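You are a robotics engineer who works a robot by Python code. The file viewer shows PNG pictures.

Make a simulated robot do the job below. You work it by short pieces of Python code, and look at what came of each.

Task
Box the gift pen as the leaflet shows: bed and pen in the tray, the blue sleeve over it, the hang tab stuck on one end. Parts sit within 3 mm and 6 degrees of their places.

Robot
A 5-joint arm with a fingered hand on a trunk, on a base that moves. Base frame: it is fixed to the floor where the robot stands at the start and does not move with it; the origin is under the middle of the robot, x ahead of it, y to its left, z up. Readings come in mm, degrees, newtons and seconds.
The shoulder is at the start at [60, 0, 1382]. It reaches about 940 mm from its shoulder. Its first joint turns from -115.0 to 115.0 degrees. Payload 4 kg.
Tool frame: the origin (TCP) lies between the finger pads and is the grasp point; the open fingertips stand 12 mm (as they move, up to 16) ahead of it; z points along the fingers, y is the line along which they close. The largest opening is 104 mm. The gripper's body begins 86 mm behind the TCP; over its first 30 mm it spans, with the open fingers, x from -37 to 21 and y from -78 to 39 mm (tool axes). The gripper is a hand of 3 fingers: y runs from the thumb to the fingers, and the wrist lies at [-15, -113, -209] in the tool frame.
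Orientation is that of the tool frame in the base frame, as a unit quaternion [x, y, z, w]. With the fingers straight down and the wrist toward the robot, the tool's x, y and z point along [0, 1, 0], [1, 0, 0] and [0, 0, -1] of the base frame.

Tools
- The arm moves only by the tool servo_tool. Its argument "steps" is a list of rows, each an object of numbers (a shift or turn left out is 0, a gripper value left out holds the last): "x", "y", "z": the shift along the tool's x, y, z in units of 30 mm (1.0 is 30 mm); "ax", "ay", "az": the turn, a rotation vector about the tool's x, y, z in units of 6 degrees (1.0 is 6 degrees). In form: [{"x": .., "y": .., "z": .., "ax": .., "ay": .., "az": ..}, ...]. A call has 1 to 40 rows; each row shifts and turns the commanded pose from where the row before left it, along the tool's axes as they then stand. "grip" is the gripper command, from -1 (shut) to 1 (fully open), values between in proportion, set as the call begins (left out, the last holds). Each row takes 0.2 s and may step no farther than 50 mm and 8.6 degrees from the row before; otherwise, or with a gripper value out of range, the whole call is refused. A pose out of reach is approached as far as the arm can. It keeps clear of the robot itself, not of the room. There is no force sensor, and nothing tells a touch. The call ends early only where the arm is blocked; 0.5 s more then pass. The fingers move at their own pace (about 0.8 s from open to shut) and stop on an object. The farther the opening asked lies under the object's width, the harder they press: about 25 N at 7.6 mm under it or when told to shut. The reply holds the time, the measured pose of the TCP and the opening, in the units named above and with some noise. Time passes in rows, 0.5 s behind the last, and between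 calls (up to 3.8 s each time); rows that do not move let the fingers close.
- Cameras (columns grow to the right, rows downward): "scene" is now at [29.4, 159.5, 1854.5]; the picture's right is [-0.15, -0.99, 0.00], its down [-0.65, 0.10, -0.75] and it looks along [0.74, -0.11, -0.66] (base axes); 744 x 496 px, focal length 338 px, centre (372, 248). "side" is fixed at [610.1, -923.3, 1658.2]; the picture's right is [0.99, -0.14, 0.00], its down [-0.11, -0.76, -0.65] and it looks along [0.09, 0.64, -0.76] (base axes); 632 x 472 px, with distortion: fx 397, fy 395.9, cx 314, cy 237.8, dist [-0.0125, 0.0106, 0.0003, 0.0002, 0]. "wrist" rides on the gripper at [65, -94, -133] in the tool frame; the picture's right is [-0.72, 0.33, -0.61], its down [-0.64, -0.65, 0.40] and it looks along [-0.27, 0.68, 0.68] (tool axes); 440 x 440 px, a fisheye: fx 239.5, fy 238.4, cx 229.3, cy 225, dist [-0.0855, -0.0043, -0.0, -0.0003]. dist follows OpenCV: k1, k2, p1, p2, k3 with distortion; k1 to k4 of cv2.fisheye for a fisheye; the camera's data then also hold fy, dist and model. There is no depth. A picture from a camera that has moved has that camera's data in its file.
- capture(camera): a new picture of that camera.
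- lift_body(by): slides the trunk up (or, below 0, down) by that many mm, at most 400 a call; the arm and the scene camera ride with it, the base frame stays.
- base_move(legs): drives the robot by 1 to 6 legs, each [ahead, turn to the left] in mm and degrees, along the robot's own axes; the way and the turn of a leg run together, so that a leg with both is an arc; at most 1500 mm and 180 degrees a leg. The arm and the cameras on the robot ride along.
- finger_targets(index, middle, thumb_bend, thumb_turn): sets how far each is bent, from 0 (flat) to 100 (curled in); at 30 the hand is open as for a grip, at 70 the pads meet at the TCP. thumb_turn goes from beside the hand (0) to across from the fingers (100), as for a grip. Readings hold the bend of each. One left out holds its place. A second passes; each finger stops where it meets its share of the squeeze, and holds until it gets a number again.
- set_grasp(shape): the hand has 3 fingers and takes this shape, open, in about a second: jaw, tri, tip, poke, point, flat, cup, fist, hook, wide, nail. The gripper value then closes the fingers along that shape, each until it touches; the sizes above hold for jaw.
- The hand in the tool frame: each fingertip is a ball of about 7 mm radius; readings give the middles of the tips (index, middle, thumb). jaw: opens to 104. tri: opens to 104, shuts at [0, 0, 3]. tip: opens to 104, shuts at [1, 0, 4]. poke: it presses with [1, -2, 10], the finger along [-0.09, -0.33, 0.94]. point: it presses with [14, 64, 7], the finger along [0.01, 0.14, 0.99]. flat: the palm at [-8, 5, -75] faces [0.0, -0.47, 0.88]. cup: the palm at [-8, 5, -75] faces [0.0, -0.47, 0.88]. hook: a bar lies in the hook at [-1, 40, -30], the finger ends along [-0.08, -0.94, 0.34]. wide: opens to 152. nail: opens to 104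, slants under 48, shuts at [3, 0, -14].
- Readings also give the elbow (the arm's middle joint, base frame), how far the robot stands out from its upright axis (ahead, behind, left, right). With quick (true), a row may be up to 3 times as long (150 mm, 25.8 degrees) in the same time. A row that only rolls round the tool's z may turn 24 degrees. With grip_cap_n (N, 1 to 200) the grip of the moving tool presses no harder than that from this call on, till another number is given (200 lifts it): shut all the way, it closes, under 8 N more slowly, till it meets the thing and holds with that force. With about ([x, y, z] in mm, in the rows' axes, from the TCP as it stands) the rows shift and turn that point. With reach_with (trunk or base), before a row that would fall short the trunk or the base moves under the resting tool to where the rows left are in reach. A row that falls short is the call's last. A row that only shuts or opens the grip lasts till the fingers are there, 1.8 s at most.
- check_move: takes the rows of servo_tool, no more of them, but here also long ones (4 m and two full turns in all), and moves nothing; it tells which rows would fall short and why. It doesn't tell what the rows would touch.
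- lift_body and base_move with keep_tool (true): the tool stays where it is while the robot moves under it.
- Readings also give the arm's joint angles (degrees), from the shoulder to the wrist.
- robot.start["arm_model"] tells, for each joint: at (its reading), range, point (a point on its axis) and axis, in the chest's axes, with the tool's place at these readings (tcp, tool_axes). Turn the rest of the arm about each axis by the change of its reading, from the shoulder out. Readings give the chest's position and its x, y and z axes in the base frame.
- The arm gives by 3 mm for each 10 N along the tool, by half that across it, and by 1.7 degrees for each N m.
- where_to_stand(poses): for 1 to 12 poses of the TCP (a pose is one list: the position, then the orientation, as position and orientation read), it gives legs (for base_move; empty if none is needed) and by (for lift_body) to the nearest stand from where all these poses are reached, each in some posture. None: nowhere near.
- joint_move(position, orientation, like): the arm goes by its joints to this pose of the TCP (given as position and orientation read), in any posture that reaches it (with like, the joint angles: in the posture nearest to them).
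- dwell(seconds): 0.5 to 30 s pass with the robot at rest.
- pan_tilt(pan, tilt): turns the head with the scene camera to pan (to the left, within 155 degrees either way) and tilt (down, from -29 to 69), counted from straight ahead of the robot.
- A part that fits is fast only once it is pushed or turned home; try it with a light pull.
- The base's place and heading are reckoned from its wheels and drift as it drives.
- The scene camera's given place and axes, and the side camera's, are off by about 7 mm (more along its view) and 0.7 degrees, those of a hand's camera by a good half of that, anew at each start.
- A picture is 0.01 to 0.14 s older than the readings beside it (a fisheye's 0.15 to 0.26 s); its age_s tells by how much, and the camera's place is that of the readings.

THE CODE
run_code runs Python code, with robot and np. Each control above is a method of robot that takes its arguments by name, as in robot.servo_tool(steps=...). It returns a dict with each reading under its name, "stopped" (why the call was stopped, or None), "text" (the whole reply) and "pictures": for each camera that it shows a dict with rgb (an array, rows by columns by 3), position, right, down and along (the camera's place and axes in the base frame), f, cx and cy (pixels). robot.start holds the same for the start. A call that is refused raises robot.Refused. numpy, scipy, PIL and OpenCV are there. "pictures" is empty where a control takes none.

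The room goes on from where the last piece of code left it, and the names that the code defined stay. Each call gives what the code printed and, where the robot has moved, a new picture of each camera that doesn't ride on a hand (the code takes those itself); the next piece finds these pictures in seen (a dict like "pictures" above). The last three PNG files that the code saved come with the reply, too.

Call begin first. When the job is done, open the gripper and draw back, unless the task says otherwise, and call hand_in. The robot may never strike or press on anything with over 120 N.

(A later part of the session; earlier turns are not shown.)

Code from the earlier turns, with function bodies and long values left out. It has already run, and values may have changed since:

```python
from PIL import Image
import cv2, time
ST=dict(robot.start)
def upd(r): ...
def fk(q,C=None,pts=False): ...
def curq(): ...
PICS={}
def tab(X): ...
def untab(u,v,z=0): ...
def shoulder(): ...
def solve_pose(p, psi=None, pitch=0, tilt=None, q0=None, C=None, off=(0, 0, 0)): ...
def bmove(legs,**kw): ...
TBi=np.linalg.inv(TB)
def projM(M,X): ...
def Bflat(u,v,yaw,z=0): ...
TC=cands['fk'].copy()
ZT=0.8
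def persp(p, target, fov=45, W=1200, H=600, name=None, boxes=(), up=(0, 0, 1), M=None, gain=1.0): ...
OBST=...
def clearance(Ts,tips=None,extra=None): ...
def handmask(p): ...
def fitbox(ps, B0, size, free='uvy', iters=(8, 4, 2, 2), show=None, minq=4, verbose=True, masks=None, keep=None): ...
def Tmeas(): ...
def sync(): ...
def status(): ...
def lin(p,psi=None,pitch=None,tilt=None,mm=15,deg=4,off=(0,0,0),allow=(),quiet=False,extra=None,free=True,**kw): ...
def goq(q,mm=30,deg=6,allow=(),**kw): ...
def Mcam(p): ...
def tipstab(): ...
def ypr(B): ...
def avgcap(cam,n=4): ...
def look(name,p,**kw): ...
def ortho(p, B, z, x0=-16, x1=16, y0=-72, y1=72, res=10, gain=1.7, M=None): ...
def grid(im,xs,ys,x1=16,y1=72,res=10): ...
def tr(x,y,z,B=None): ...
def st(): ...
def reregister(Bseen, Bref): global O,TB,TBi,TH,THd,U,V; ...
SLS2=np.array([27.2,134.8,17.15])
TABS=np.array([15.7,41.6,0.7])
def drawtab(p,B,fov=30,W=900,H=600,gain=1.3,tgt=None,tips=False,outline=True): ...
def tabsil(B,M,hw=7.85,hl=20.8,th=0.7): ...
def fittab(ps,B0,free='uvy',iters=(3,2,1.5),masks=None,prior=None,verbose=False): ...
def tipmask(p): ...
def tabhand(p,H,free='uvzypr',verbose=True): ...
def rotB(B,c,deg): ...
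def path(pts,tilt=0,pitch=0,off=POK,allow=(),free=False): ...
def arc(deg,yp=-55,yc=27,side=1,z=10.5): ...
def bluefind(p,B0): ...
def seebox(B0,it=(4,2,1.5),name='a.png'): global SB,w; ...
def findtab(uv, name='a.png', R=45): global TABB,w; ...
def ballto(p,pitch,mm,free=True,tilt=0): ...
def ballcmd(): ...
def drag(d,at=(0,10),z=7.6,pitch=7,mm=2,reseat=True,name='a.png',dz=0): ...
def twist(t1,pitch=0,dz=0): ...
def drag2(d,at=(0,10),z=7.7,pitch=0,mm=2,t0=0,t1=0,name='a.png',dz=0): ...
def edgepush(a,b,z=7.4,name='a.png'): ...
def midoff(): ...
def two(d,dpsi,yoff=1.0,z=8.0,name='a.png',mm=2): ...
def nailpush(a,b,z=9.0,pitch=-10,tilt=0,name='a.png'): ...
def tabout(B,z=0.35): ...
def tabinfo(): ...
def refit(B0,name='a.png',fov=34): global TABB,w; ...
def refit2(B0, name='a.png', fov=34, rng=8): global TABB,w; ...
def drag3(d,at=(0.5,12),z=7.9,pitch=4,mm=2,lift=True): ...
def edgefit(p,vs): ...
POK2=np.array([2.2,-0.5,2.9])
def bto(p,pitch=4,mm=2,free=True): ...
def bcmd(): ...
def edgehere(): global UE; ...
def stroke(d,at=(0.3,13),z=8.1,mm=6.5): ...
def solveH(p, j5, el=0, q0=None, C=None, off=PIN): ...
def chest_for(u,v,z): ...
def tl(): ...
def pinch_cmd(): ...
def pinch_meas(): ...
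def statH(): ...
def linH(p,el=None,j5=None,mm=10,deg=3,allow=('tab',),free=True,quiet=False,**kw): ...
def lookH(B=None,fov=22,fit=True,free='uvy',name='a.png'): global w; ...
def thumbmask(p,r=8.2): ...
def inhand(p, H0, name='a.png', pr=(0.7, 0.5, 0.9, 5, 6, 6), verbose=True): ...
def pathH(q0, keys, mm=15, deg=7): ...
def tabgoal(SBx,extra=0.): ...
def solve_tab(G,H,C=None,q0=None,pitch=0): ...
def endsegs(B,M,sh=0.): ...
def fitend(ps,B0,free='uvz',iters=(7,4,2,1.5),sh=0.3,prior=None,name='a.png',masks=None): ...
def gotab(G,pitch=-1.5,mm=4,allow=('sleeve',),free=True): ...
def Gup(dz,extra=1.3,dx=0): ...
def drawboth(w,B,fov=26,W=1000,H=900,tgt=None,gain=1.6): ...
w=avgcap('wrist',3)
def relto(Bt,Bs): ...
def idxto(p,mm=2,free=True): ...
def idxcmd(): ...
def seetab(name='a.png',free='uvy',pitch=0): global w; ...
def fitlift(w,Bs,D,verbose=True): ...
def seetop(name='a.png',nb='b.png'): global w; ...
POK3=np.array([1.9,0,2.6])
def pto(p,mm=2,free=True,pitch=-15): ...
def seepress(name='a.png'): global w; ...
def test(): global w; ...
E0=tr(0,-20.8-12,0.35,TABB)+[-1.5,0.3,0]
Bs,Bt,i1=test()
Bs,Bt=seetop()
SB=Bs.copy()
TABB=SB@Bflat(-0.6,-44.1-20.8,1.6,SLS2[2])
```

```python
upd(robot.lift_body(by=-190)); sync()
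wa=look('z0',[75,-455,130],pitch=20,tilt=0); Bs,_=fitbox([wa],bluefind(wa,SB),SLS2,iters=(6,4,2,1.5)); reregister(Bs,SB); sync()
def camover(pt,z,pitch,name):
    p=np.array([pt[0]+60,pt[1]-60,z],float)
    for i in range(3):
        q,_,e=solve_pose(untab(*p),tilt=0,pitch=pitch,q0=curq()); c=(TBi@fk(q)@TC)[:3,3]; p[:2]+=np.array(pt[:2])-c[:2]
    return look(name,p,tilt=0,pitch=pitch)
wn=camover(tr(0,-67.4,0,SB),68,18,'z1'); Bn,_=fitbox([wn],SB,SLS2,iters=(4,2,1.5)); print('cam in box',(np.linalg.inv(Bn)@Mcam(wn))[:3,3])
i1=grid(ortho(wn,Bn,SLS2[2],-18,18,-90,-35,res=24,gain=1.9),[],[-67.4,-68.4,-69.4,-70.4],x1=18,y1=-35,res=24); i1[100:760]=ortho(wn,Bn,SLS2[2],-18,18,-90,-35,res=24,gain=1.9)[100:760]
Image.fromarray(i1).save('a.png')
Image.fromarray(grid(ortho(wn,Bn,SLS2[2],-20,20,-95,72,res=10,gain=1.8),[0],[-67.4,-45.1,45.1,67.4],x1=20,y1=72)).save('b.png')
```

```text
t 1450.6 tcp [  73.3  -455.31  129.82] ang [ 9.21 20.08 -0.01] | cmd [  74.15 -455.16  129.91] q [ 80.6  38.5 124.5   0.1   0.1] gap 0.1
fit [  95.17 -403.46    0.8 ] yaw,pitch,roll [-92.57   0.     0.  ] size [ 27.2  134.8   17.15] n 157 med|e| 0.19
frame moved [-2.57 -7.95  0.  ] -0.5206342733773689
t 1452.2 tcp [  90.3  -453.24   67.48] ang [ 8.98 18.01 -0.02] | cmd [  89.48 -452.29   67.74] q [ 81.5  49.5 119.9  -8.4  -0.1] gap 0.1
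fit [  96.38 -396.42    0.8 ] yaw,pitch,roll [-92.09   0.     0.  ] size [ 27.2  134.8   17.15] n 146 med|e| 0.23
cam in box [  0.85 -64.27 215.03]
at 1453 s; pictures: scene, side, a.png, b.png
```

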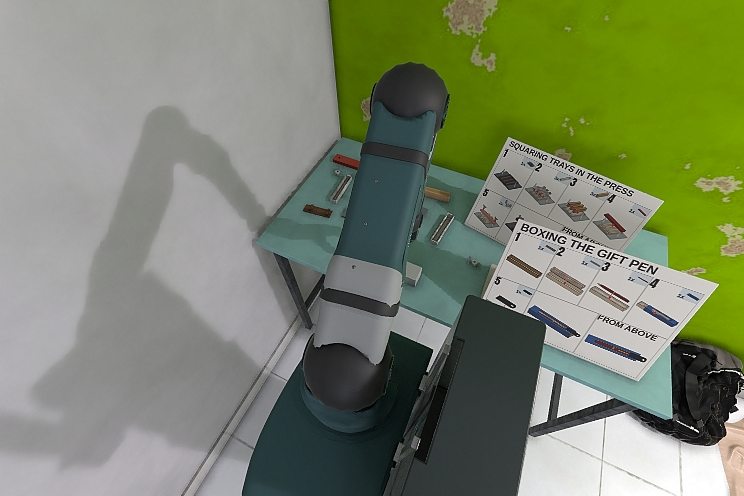

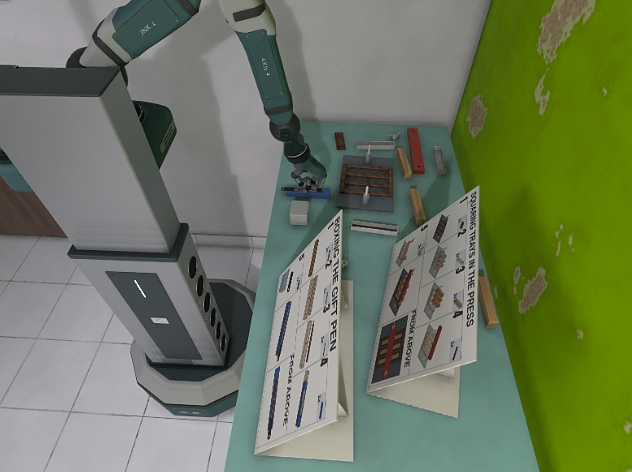

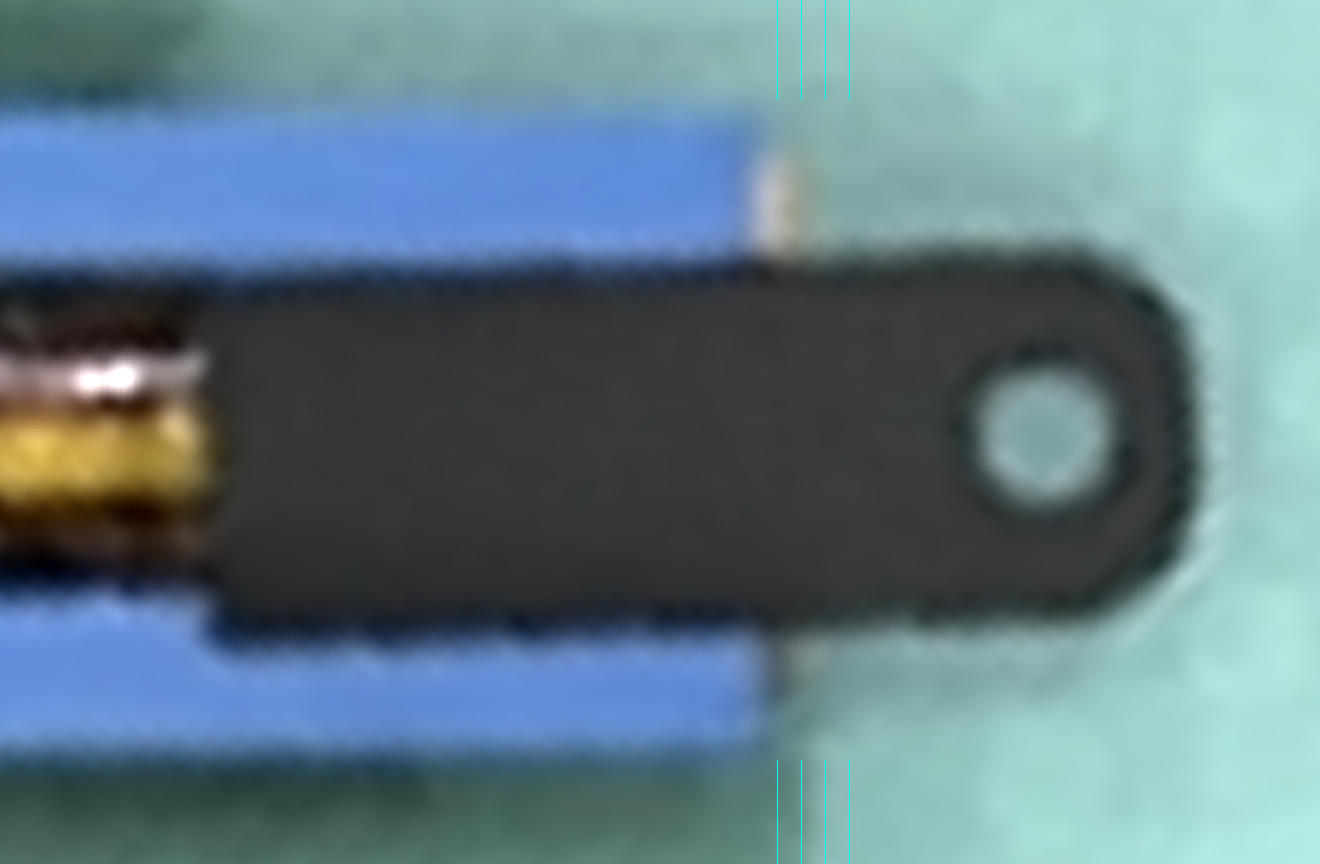

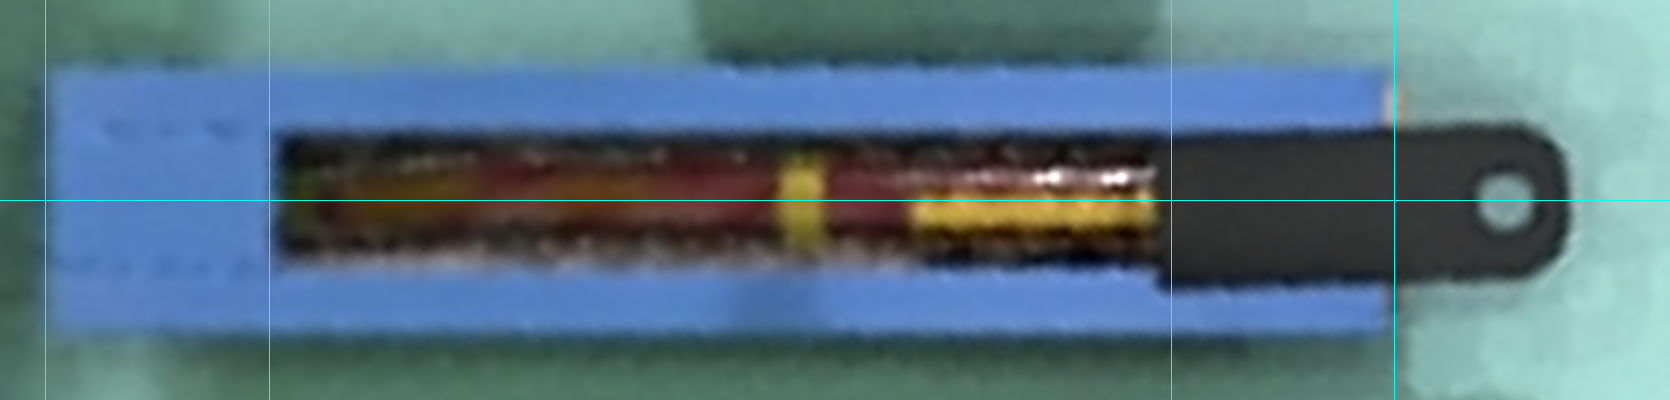

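```python
rows=[]
def findbox(p):
    im=p['rgb'].astype(float); M=Mcam(p)
    du,dv=np.meshgrid(np.arange(-20,260,2.),np.arange(-520,-240,2.)); C=np.c_[du.ravel(),dv.ravel()]; q=np.clip(np.round(projM(M,np.c_[C,np.full(len(C),16.)])).astype(int),0,439)
    m=((im[q[:,1],q[:,0],2]-im[q[:,1],q[:,0],1])>20)&~handmask(p)[q[:,1],q[:,0]]; P=C[m]; c=P.mean(0); ax=np.linalg.svd(P-c)[2][0]; ax*=np.sign(ax[0]+ax[1])
    return fitbox([p],Bflat(c[0],c[1],np.degrees(np.arctan2(ax[1],ax[0]))-90,ZT),SLS2,iters=(8,4,2,2,1.5),verbose=False)[0]
for k in ('in1','in2','bx1','bx2','e1','e2','f1','f2','z0','z1'):
    try:
        p=PICS[k]; B=findbox(p); print(k,round(p['st']['t']),B[:2,3].round(1),ypr(B)[0].round(1),'cam in box',(np.linalg.inv(B)@Mcam(p))[:3,3].round(0))
        rows.append(grid(ortho(p,B,SLS2[2],-16,16,-90,76,res=5.4,gain=1.7),[],[-67.4,0,67.4],x1=16,y1=76,res=5.4))
    except Exception as e: print(k,'fail',repr(e)[:60]); rows.append(rows[-1]*0 if rows else np.zeros((172,896,3),np.uint8))
Image.fromarray(np.hstack([np.vstack(rows[:5]),np.vstack(rows[5:])])).save('a.png')
```

```text
in1 570 [  73.5 -384.9] 1.2 cam in box [-11.  92. 220.]
in2 591 [  73.5 -386.6] 1.1 cam in box [-10.  70. 208.]
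bx1 654 [  68.8 -356.7] -5.6 cam in box [-93.  24. 201.]
bx2 688 [  87.3 -292.3] -130.5 cam in box [ 10. -45. 216.]
e1 704 [ 123.6 -323. ] -130.8 cam in box [ 24.  20. 220.]
e2 692 [  86.4 -292.1] -130.4 cam in box [ 24. -67. 219.]
f1 735 [  81.8 -286.3] -130.9 cam in box [214. 136. 190.]
f2 745 [ 118.1 -322.7] -40.0 cam in box [  93. -108.  170.]
z0 1451 [  96.6 -397.5] -89.2 cam in box [-10. -74. 279.]
z1 1453 [  96.6 -401. ] -87.4 cam in box [ -9. -64. 215.]
at 1453 s; pictures: a.png
```

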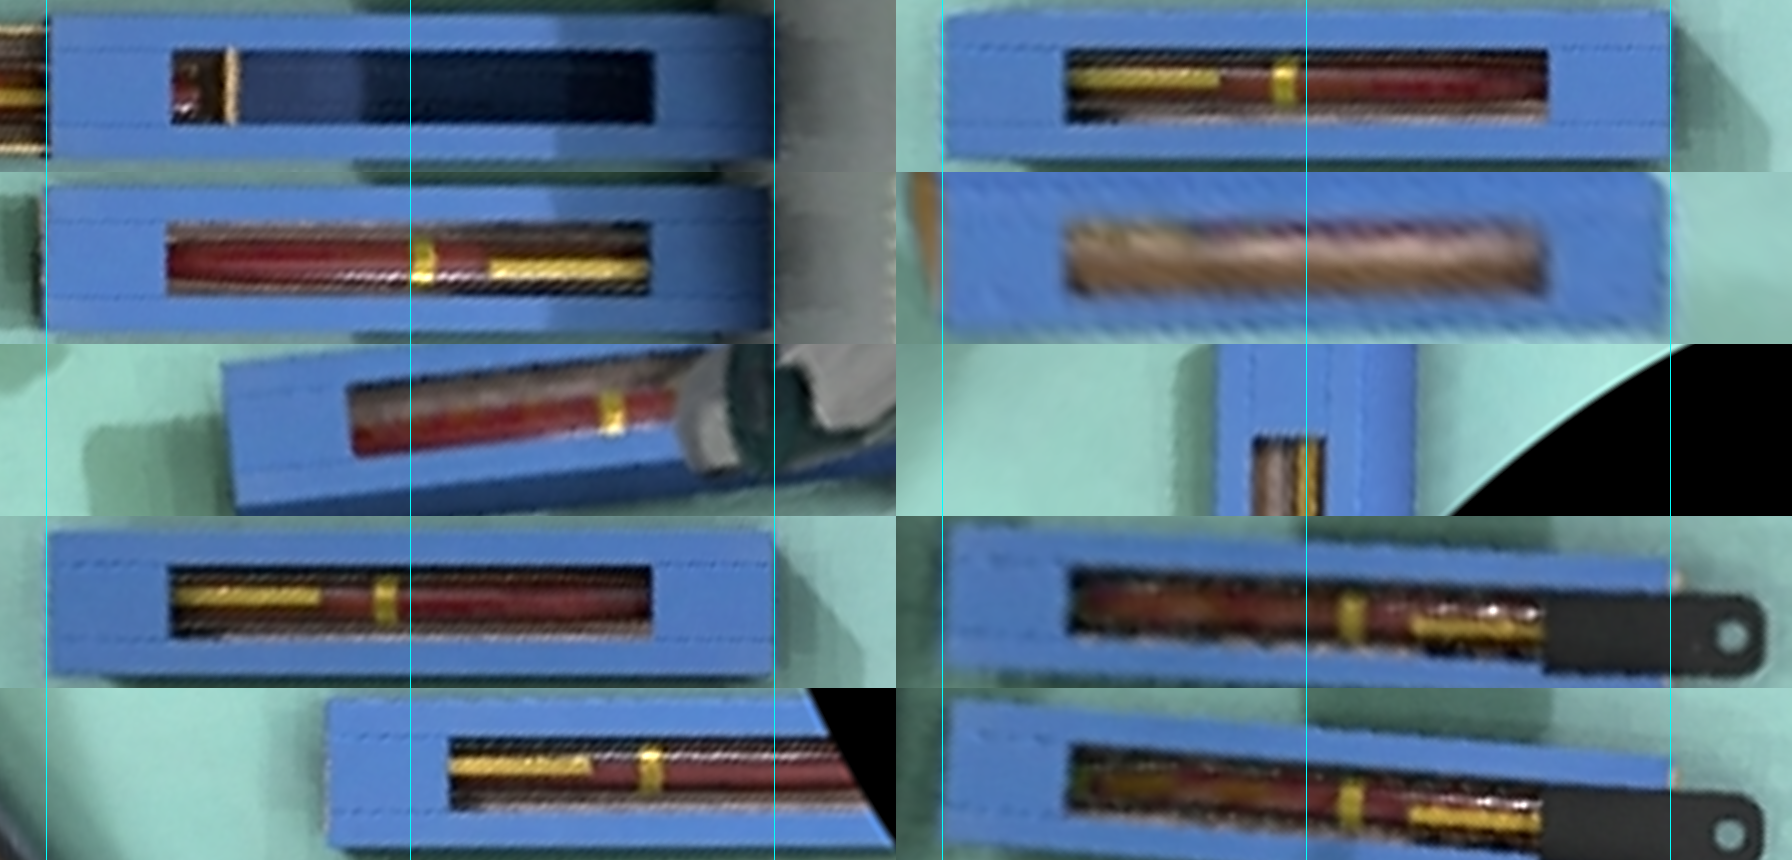

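```python
SB=Bn.copy(); OBST['sleeve']=(SB,SLS2); TABB=SB@Bflat(-0.6,-44.1-20.8,1.6,SLS2[2]); OBST['tab']=(TABB,TABS)
def sideortho(p,B,x,y0=-80,y1=-52,z0=-3,z1=21,res=30,gain=2.2):
    gy,gz=np.meshgrid(y1-np.arange(int((y1-y0)*res))/res,z1-np.arange(int((z1-z0)*res))/res); L=np.stack([np.full_like(gy,x),gy,gz],-1).reshape(-1,3)
    uv=projM(Mcam(p),L@B[:3,:3].T+B[:3,3]).reshape(*gy.shape,2).astype(np.float32)
    return np.clip(cv2.remap(p['rgbf'].astype(np.float32),uv[...,0],uv[...,1],cv2.INTER_CUBIC)*gain,0,255).astype(np.uint8)
ims=[]
for sx,d,z,pc,nm in((-1,85,25,12,'z2'),(1,75,62,24,'z3')):
    if sx>0: lin([100,-430,95],tilt=0,pitch=18,mm=20,quiet=True)
    p=camover(tr(sx*d,-68,0,SB),z+(25 if sx<0 else 0),pc,nm); B,_=fitbox([p],SB,SLS2,iters=(4,2,1.5)); print('cam in box',(np.linalg.inv(B)@Mcam(p))[:3,3])
    im=sideortho(p,B,sx*13.6); 
    for y in(-67.4,-68.4,-69.4,-70.4): cv2.line(im,(int((-52-y)*30),0),(int((-52-y)*30),40),(255,255,0),1); cv2.line(im,(int((-52-y)*30),680),(int((-52-y)*30),720),(255,255,0),1)
    ims.append(im)
Image.fromarray(np.hstack(ims)).save('a.png')
Image.fromarray(np.hstack([cv2.resize(PICS[k]['rgb'],(700,700)) for k in('z2','z3')])).save('b.png')
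```

```text
t 1454.1 tcp [ 115.22 -347.49   50.5 ] ang [20.92 11.92 -0.04] | cmd [ 114.86 -348.36   50.17] q [ 69.5  54.9 112.2 -12.2  -0.1] gap 0.1
fit [  96.65 -395.52    0.8 ] yaw,pitch,roll [-92.03   0.     0.  ] size [ 27.2  134.8   17.15] n 101 med|e| 0.14
cam in box [-85.49 -68.41 192.37]
t 1457.8 tcp [  54.66 -536.66   61.75] ang [-2.63 24.31 -0.02] | cmd [  55.   -536.98   61.95] q [ 93.1  49.2 122.9  -4.8  -0.1] gap 0.1
fit [  96.54 -396.54    0.8 ] yaw,pitch,roll [-92.14   0.     0.  ] size [ 27.2  134.8   17.15] n 154 med|e| 0.17
cam in box [ 75.11 -68.1  213.93]
at 1458 s; pictures: scene, side, a.png, b.png
```

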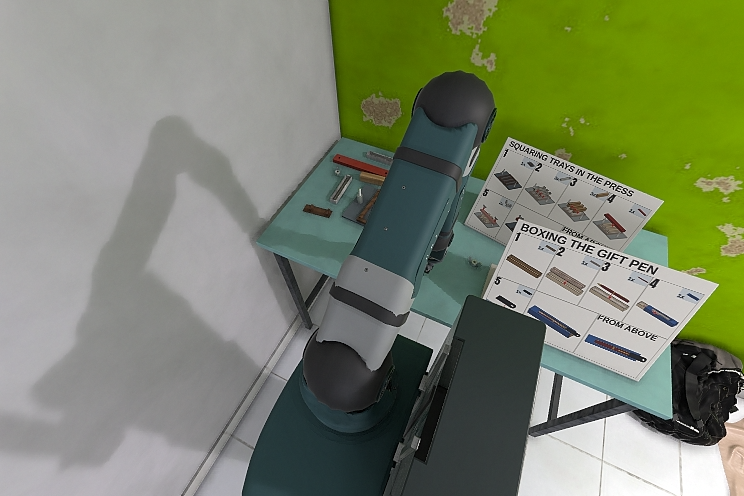

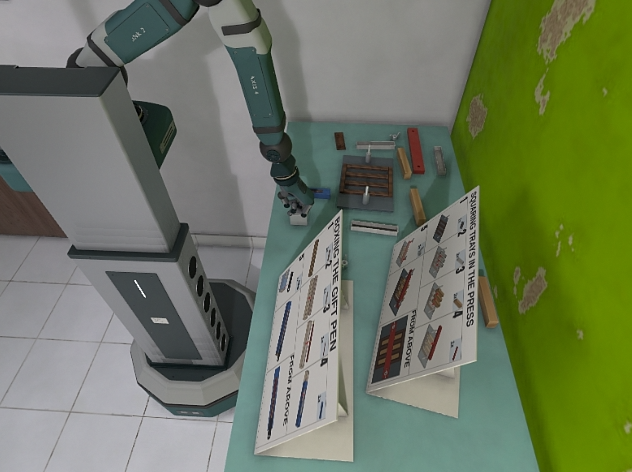

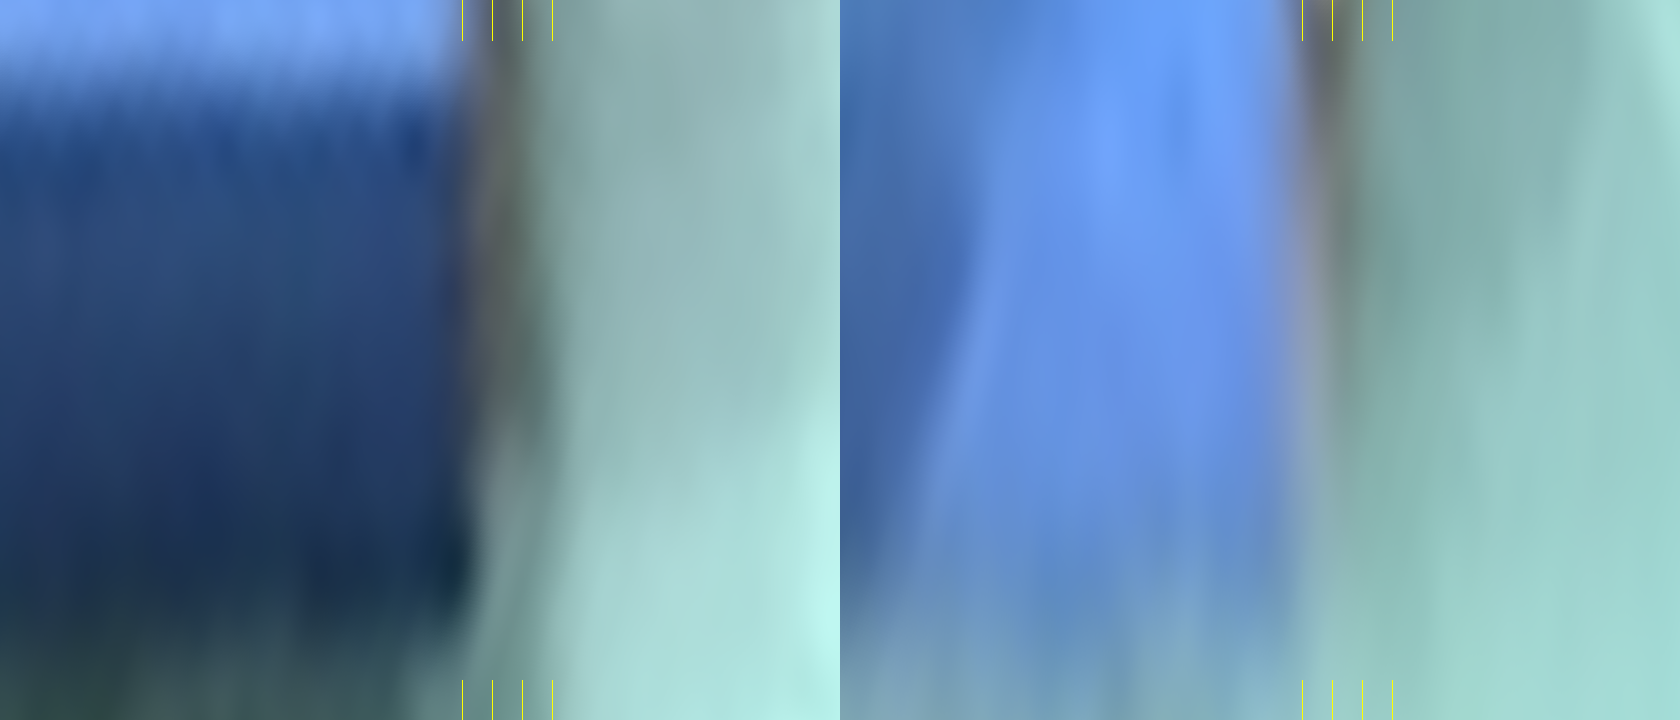

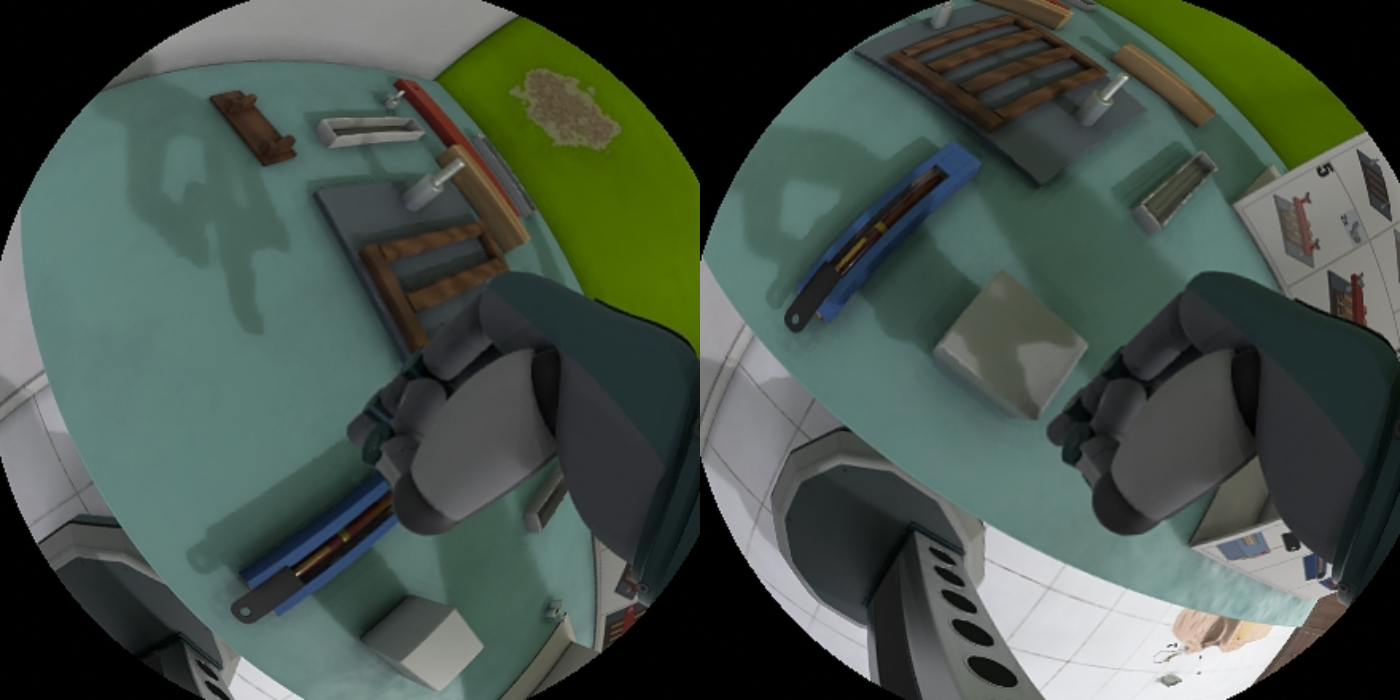

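```python
wf=camover(tr(0,10,0,SB)+[0,-15,0],105,22,'z4'); Bf,_=fitbox([wf],SB,SLS2,iters=(4,2,1.5)); print('cam in box',(np.linalg.inv(Bf)@Mcam(wf))[:3,3])
ims=[]
for p,B in((wf,Bf),(PICS['z3'],SB)):
    ims.append(grid(ortho(p,B,0,-70,70,40,130,res=7,gain=1.7),[-13.6,13.6],[67.4,90,100,110],x1=70,y1=130,res=7))
Image.fromarray(np.hstack(ims)).save('a.png')
Image.fromarray(persp(PICS['z3'],tr(20,90,5,SB),30,1000,700,gain=1.8)).save('b.png')
```

```text
t 1459.9 tcp [ 149.69 -473.21  105.16] ang [ 5.29 22.03  0.06] | cmd [ 150.09 -474.45  105.03] q [ 85.   48.1 107.8   9.1   0.1] gap 0.1
fit [  97.3  -395.81    0.8 ] yaw,pitch,roll [-92.1   0.    0. ] size [ 27.2  134.8   17.15] n 158 med|e| 0.06
cam in box [ 14.24   9.09 255.94]
at 1460 s; pictures: scene, side, a.png, b.png
```

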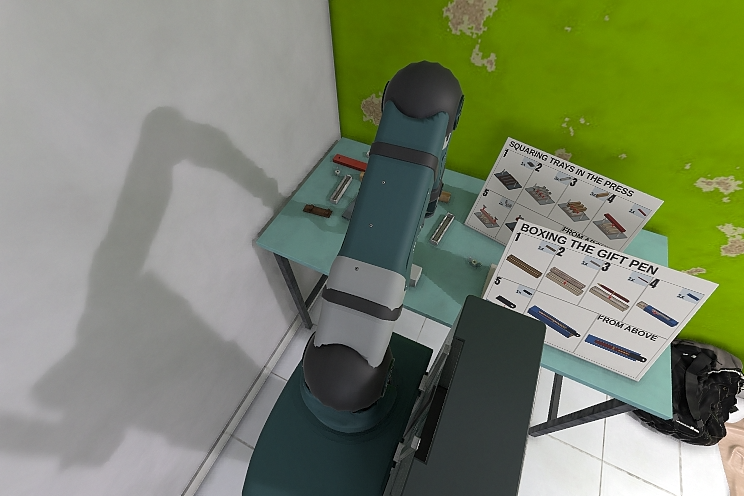

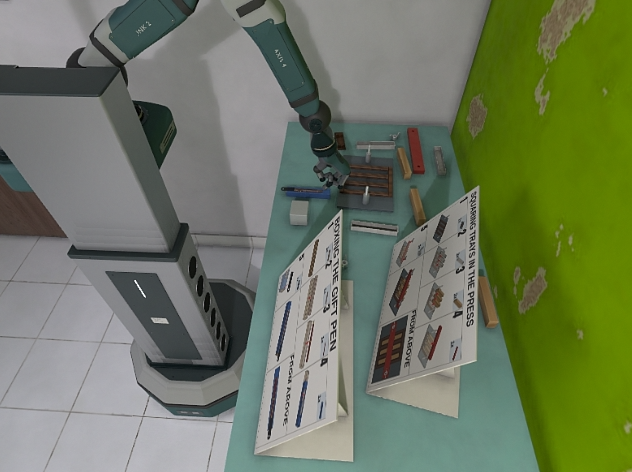

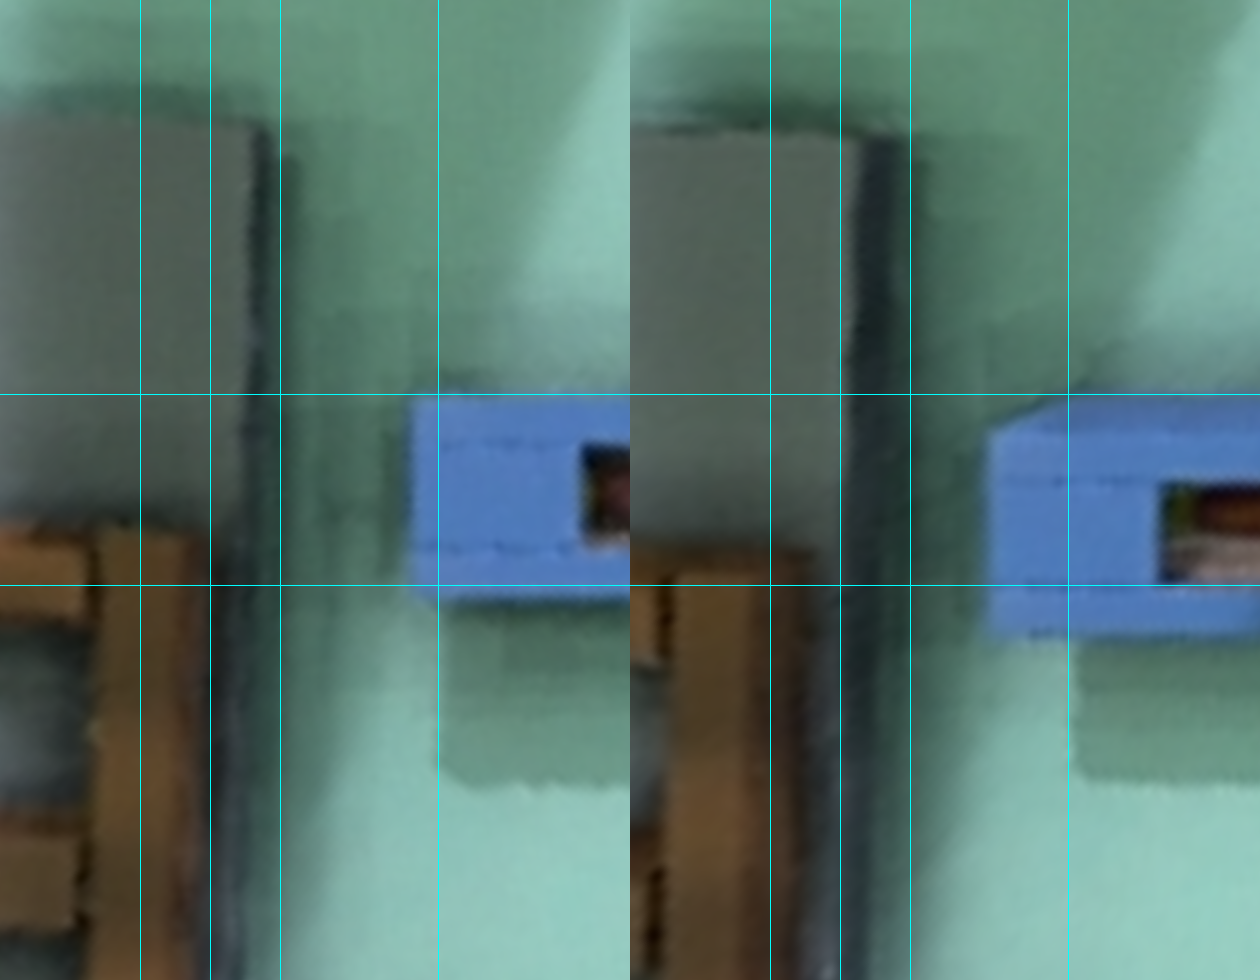

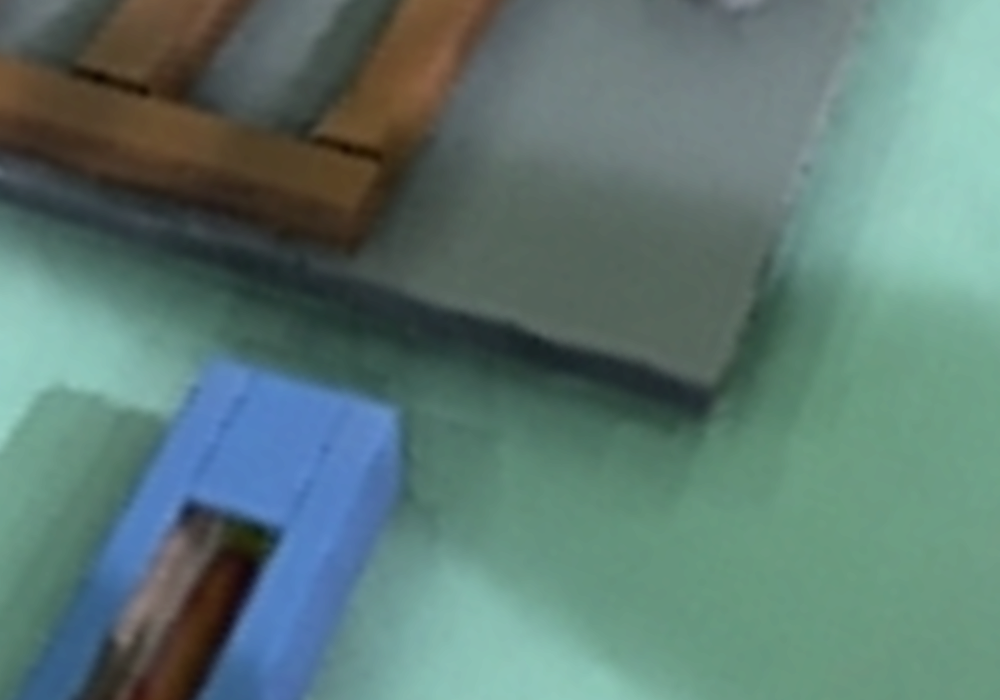

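```python
SB=Bflat(97,-395.9,-92.1,ZT); TABB=SB@Bflat(-0.6,-44.1-20.8,1.6,SLS2[2]); OBST['sleeve']=(SB,SLS2); OBST['tab']=(TABB,TABS)
SBe=SB.copy(); SBe[:3,3]+=SB[:3,1]*25.9; sv=(OBST['sleeve'],OBST['tab']); OBST['sleeve']=(SBe,SLS2); OBST['tab']=(SBe@Bflat(-0.6,-44.1-20.8,1.6,SLS2[2]),TABS)
fd=np.array([-0.09,-0.33,0.94])
for sx in (1,-1):
  for tl_ in (25,35,45):
    for pc in (-15,-25,-35):
        for sg in (1,-1):
            p=tr(sx*11.5,-76.6,8.2,SBe); q,s,e=solve_pose(untab(*p),tilt=sg*tl_,pitch=pc,off=POK3); T=fk(q); up=-(np.linalg.inv(SBe)@TBi@T)[:3,:3]@fd
            if up[0]*sx>0:
                c=clearance([T]); print(sx,sg*tl_,pc,'e%.1f'%e,q.round(0),'finger up-dir',up.round(2),{k:round(v,1) for k,v in c.items() if v<30},'cam',(np.linalg.inv(SBe)@TBi@T@TC)[:3,3].round(0))
OBST['sleeve'],OBST['tab']=sv
```

```text
1 25 -15 e0.0 [ 76.  77. 130. -84.  29.] finger up-dir [0.32 0.05 0.95] {'table': 0.4, 'block': 20.4, 'sleeve': 0.9, 'tab': 3.2} cam [  -9. -201.  124.]
1 25 -25 e0.0 [ 76.  84. 127. -98.  25.] finger up-dir [ 0.31 -0.11  0.95] {'table': 0.6, 'block': 24.7, 'sleeve': 0.8, 'tab': 3.0} cam [  -6. -220.  100.]
1 25 -35 e0.0 [  76.   91.  123. -109.   21.] finger up-dir [ 0.3  -0.26  0.92] {'table': 0.8, 'block': 29.5, 'sleeve': 0.8, 'tab': 2.8} cam [  -3. -234.   74.]
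1 35 -15 e0.0 [ 77.  82. 128. -92.  39.] finger up-dir [ 0.48 -0.02  0.88] {'table': 0.3, 'block': 12.0, 'sleeve': 0.9, 'tab': 3.2} cam [  -3. -203.  122.]
1 35 -25 e0.0 [  77.   88.  125. -103.   34.] finger up-dir [ 0.44 -0.15  0.88] {'table': 0.5, 'block': 18.1, 'sleeve': 0.8, 'tab': 3.0} cam [  -1. -221.   99.]
1 35 -35 e0.0 [  76.   94.  120. -113.   29.] finger up-dir [ 0.42 -0.29  0.86] {'table': 0.8, 'block': 24.4, 'sleeve': 0.8, 'tab': 2.8} cam [   0. -235.   72.]
1 45 -15 e0.0 [  77.   87.  125. -100.   48.] finger up-dir [ 0.61 -0.11  0.79] {'table': 0.3, 'block': 7.6, 'sleeve': 0.9, 'tab': 3.2} cam [   6. -209.  117.]
1 45 -25 e0.0 [  77.   92.  122. -109.   42.] finger up-dir [ 0.56 -0.22  0.8 ] {'table': 0.5, 'block': 14.2, 'sleeve': 0.8, 'tab': 3.1} cam [   5. -225.   94.]
1 45 -35 e10.3 [  77.   96.  117. -115.   36.] finger up-dir [ 0.52 -0.31  0.8 ] {'table': -0.7, 'block': 15.6, 'sleeve': -5.2, 'tab': 3.4} cam [   2. -229.   71.]
-1 -25 -15 e0.0 [ 68.  74. 130. -81. -29.] finger up-dir [-0.4  -0.28  0.87] {'table': 1.0, 'sleeve': 0.7, 'tab': 2.2} cam [  -4. -236.   71.]
-1 -25 -25 e0.0 [ 69.  80. 128. -95. -25.] finger up-dir [-0.3  -0.37  0.88] {'table': 1.1, 'sleeve': 0.7, 'tab': 1.0} cam [  -4. -242.   50.]
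-1 -25 -35 e0.0 [  69.   88.  124. -107.  -21.] finger up-dir [-0.21 -0.47  0.86] {'table': 1.3, 'sleeve': 0.7, 'tab': -0.5} cam [  -5. -246.   29.]
-1 -35 -15 e0.0 [ 67.  77. 129. -88. -39.] finger up-dir [-0.45 -0.44  0.78] {'table': 1.1, 'sleeve': 0.7, 'tab': 2.1} cam [   8. -241.   51.]
-1 -35 -25 e0.0 [  68.   84.  127. -100.  -34.] finger up-dir [-0.36 -0.5   0.79] {'table': 1.3, 'sleeve': 0.7, 'tab': 1.4} cam [   5. -245.   31.]
-1 -35 -35 e0.0 [  68.   90.  122. -111.  -29.] finger up-dir [-0.26 -0.57  0.78] {'table': 1.4, 'sleeve': 0.8, 'tab': -0.2} cam [   1. -247.   12.]
-1 -45 -15 e0.0 [ 66.  82. 127. -96. -48.] finger up-dir [-0.47 -0.58  0.67] {'table': 1.3, 'sleeve': 0.8, 'tab': 2.1} cam [  19. -244.   28.]
-1 -45 -25 e0.0 [  67.   88.  124. -107.  -42.] finger up-dir [-0.39 -0.62  0.68] {'table': 1.4, 'sleeve': 0.8, 'tab': 1.5} cam [  13. -246.   10.]
-1 -45 -35 e4.7 [  67.   93.  120. -115.  -36.] finger up-dir [-0.31 -0.66  0.69] {'table': -0.8, 'sleeve': -1.7, 'tab': 0.8} cam [   6. -244.   -6.]
at 1460 s; pictures: none, as the robot has not moved
```

```python
E0=tr(0,-20.8-13,0.35,TABB); print(E0); ay=SB[:3,1].copy()
lin(E0+[0,-15,60],tilt=0,pitch=-15,off=POK3,mm=18)
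pto(E0+[0,0,15],mm=6); pto(E0,mm=3); Bs,Bt,i0=test()
pto(E0+ay*18,mm=1.2,free=False)
SB[:3,3]+=ay*12; TABB=SB@Bflat(-0.6,-44.1-20.8,1.6,SLS2[2]); Bs,Bt,i1=test()
Image.fromarray(np.hstack([i0,i1])).save('a.png')
```

```text
[  -1.63 -392.63   18.3 ]
t 1462.9 tcp [  -2.37 -410.1    81.58] ang [ 18.26 -14.87  -0.  ] | cmd [  -1.82 -409.73   80.97] q [ 72.2  60.4 146.5 -78.8   0. ] gap 0.1
ball [  -1.3 -392.8   34.3] rigid [  -2.5 -392.5   34.6] cmd [  -1.6 -392.6   33.3] [1.2, 0.9, 3.1]
ball [  -1.3 -392.1   17.6] rigid [  -2.5 -391.8   17.9] cmd [  -1.6 -392.6   18.3] [1.2, 0.9, 3.1]
Traceback (most recent call last):
  File "code247", line 7, in test
    Bs,_=fitbox([w],SB,SLS2,iters=(4,3,2,1.5),verbose=False); Bt=fittab([w],Bs@np.linalg.inv(SB)@TABB,'uvy',iters=(3,2,1.5,1.5),masks=[mk])
                                                                 ~~~~~~^^^^^^^^^^^^^^^^^^^^^^^^^^^^^^^^^^^^^^^^^^^^^^^^^^^^^^^^^^^^^^^^^^^^
  File "code147", line 9, in fittab
    return fit2([(p,Mcam(p),projM,tabsil(B0,Mcam(p)),handmask(p) if masks is None else masks[i],.3) for i,p in enumerate(ps)],B0,free,iters=iters,verbose=verbose,prior=prior)
  File "code38", line 48, in fit2
    x=least_squares(f,x).x
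      ~~~~~~~~~~~~~^^^^^
  File "code38", line 46, in f
    B=modB(B0,free,x); e=np.concatenate([sres(v[1],v[2],B,S)/v[5]/(1 if rg<3 else 3) for v,S in zip(views,SS) if len(S)])
                         ~~~~~~~~~~~~~~^^^^^^^^^^^^^^^^^^^^^^^^^^^^^^^^^^^^^^^^^^^^^^^^^^^^^^^^^^^^^^^^^^^^^^^^^^^^^^^^^^
ValueError: need at least one array to concatenate
at 1467 s; pictures: scene, side
```

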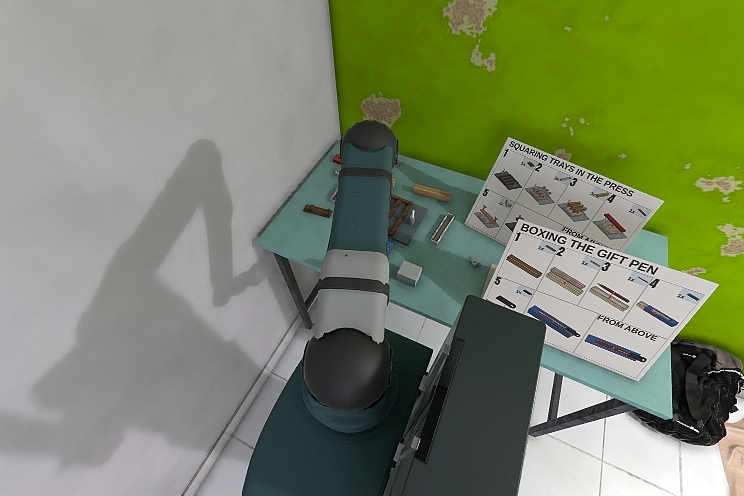

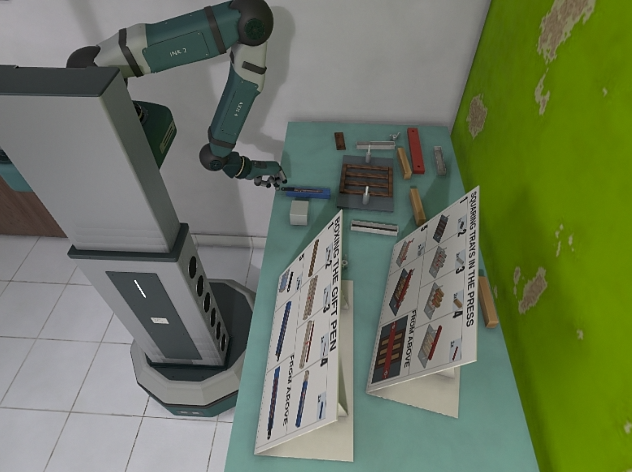

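```python
pto(E0+ay*18,mm=1.2,free=False); pto(E0+ay*12,mm=2,free=False); pto(E0+ay*10+[0,0,35],mm=7)
SB[:3,3]+=ay*12; TABB=SB@Bflat(-0.6,-44.1-20.8,1.6,SLS2[2]); OBST['sleeve']=(SB,SLS2); OBST['tab']=(TABB,TABS)
def seegap(name='a.png'):
    global SB,TABB
    p=camover(tr(0,25,0,SB)+[0,-10,0],100,22,'gap'); SB,_=fitbox([p],SB,SLS2,iters=(5,3,2,1.5)); TABB=SB@Bflat(-0.6,-44.1-20.8,1.6,SLS2[2]); OBST['sleeve']=(SB,SLS2); OBST['tab']=(TABB,TABS)
    print('cam in box',(np.linalg.inv(SB)@Mcam(p))[:3,3].round(0))
    Image.fromarray(grid(ortho(p,SB,0,-50,50,40,110,res=9,gain=1.9),[-13.6,13.6],[67.4,72.4,77.4,82.4],x1=50,y1=110,res=9)).save(name); return p
lin([70,-430,95],tilt=0,pitch=10,mm=20,quiet=True)
p=seegap()
```

```text
ball [  18.1 -393.    17.7] rigid [  16.9 -392.6   18. ] cmd [  16.4 -393.3   18.3] [1.2, 0.9, 3.1]
ball [  12.5 -392.8   17.6] rigid [  11.3 -392.5   17.8] cmd [  10.4 -393.1   18.3] [1.2, 0.9, 3.1]
ball [  10.4 -393.    54.1] rigid [   9.3 -392.7   54.3] cmd [   8.4 -393.    53.3] [1.2, 0.9, 3.1]
t 1476.4 tcp [ 177.67 -469.54  100.41] ang [ 5.49 21.95  0.01] | cmd [ 177.99 -469.93  100.08] q [ 84.9  51.4 101.2  12.4   0. ] gap 0.1
fit [ 110.7  -396.36    0.8 ] yaw,pitch,roll [-91.8   0.    0. ] size [ 27.2  134.8   17.15] n 146 med|e| 0.21
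cam in box [ 10.  24. 250.]
at 1477 s; pictures: scene, side, a.png
```

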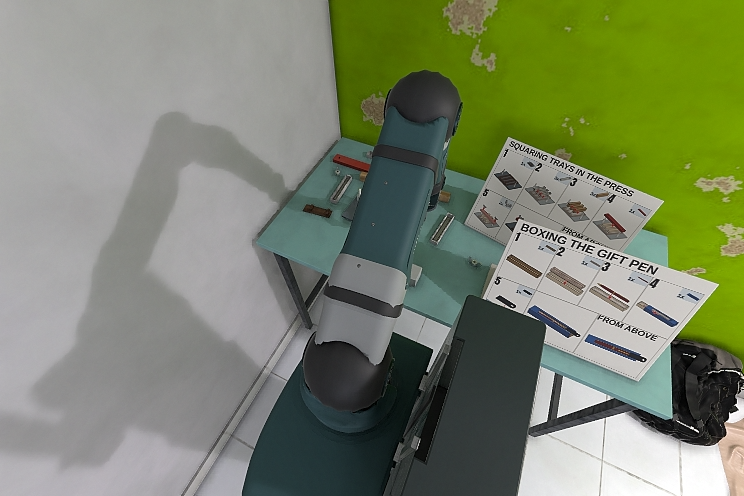

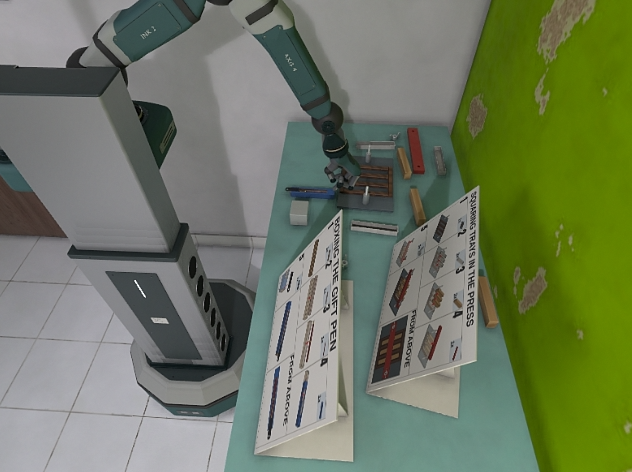

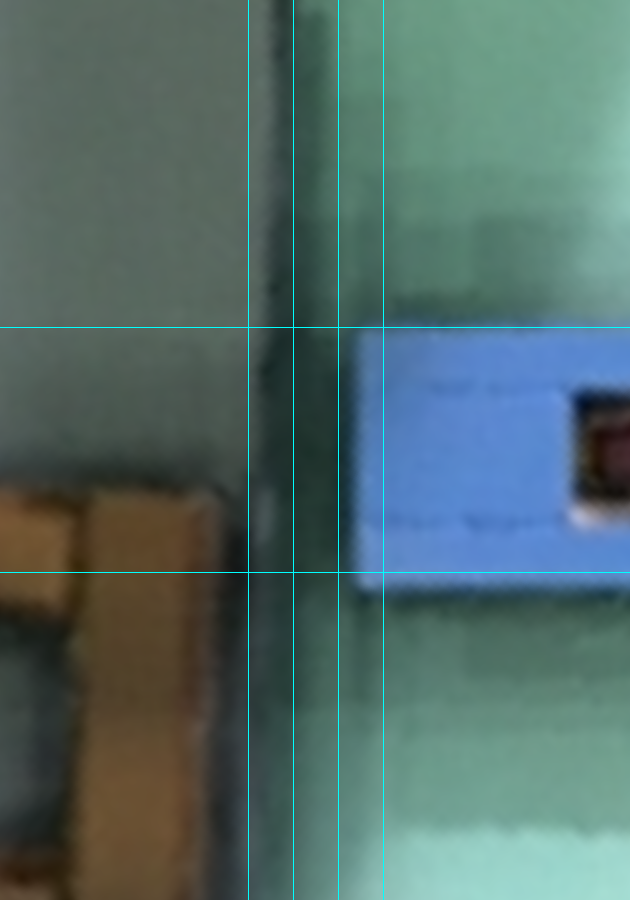

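```python
lin(E0+ay*12+[0,-10,60],tilt=0,pitch=-15,off=POK3,mm=18,quiet=True)
pto(E0+ay*12+[0,0,15],mm=6); pto(E0+ay*12,mm=3); pto(E0+ay*27.5,mm=1.2,free=False); pto(E0+ay*19,mm=2,free=False); pto(E0+ay*17+[0,-15,35],mm=7)
SB[:3,3]+=ay*9.5; TABB=SB@Bflat(-0.6,-44.1-20.8,1.6,SLS2[2]); OBST['sleeve']=(SB,SLS2); OBST['tab']=(TABB,TABS)
def lto(x,y,z,mm=2,free=True,allow=('tab','sleeve','table')):
    p=tr(x,y,z,SB); lin(p,tilt=40,pitch=-22,off=POK3,mm=mm,allow=allow,free=free,quiet=True); T=TBi@Tmeas(); f=lambda a:((a-SB[:3,3])@SB[:3,:3]).round(1)
    print('ball in box',f(tipstab()[0]),'rigid',f(T[:3,3]+T[:3,:3]@POK3),'cmd',(x,y,z),ST['fingertips'][0])
lto(24,-92,50,mm=10,allow=()); lto(24,-90,14,mm=5,allow=()); lto(19,-84,9.5,mm=2,allow=('table',))
def seeend(name='a.png',fit=True):
    global w
    upd(robot.dwell(seconds=0.5)); w=avgcap('wrist',3); B=SB
    if fit: B,_=fitbox([w],SB,SLS2,iters=(4,3,2,1.5)); print('ball in seen box',((tipstab()[0]-B[:3,3])@B[:3,:3]).round(1))
    im=persp(w,tr(3,-66,10,SB),24,800,800,boxes=[(B,SLS2)],gain=1.7); c=persp.pj(tipstab()[0])[0]; cv2.circle(im,tuple(c.astype(int)),int(7*persp.last[4]/np.linalg.norm(tipstab()[0]-persp.last[0])),(255,0,0),1,cv2.LINE_AA)
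    Image.fromarray(np.hstack([im,persp(w,tr(3,-66,10,SB),24,800,800,gain=1.7)])).save(name); return B
B=seeend()
```

```text
ball [  12.  -393.    33.7] rigid [  10.9 -392.6   33.9] cmd [  10.4 -393.1   33.3] [1.2, 0.9, 3.1]
ball [  11.5 -392.7   18. ] rigid [  10.4 -392.4   18.2] cmd [  10.4 -393.1   18.3] [1.2, 0.9, 3.1]
ball [  26.7 -393.6   17.3] rigid [  25.5 -393.3   17.5] cmd [  25.8 -393.6   18.3] [1.2, 0.9, 3.1]
ball [  18.1 -393.2   18.4] rigid [  16.9 -392.9   18.6] cmd [  17.4 -393.3   18.3] [1.2, 0.9, 3.1]
ball [  14.7 -407.6   51.9] rigid [  13.6 -407.3   52.1] cmd [  15.4 -408.3   53.3] [1.2, 0.9, 3.1]
ball in box [ 24.3 -90.1  49. ] rigid [ 23.7 -91.2  49.5] cmd (24, -92, 50) [1.2, 0.9, 3.1]
ball in box [ 24.3 -88.3  13.5] rigid [ 23.8 -89.3  13.9] cmd (24, -90, 14) [1.2, 0.9, 3.1]
ball in box [ 19.3 -83.8   9.3] rigid [ 18.7 -84.9   9.7] cmd (19, -84, 9.5) [1.2, 0.9, 3.1]
fit [ 116.58 -395.47    0.8 ] yaw,pitch,roll [-91.3   0.    0. ] size [ 27.2  134.8   17.15] n 153 med|e| 0.22
ball in seen box [ 19.7 -80.4   9.3]
at 1497 s; pictures: scene, side, a.png
```

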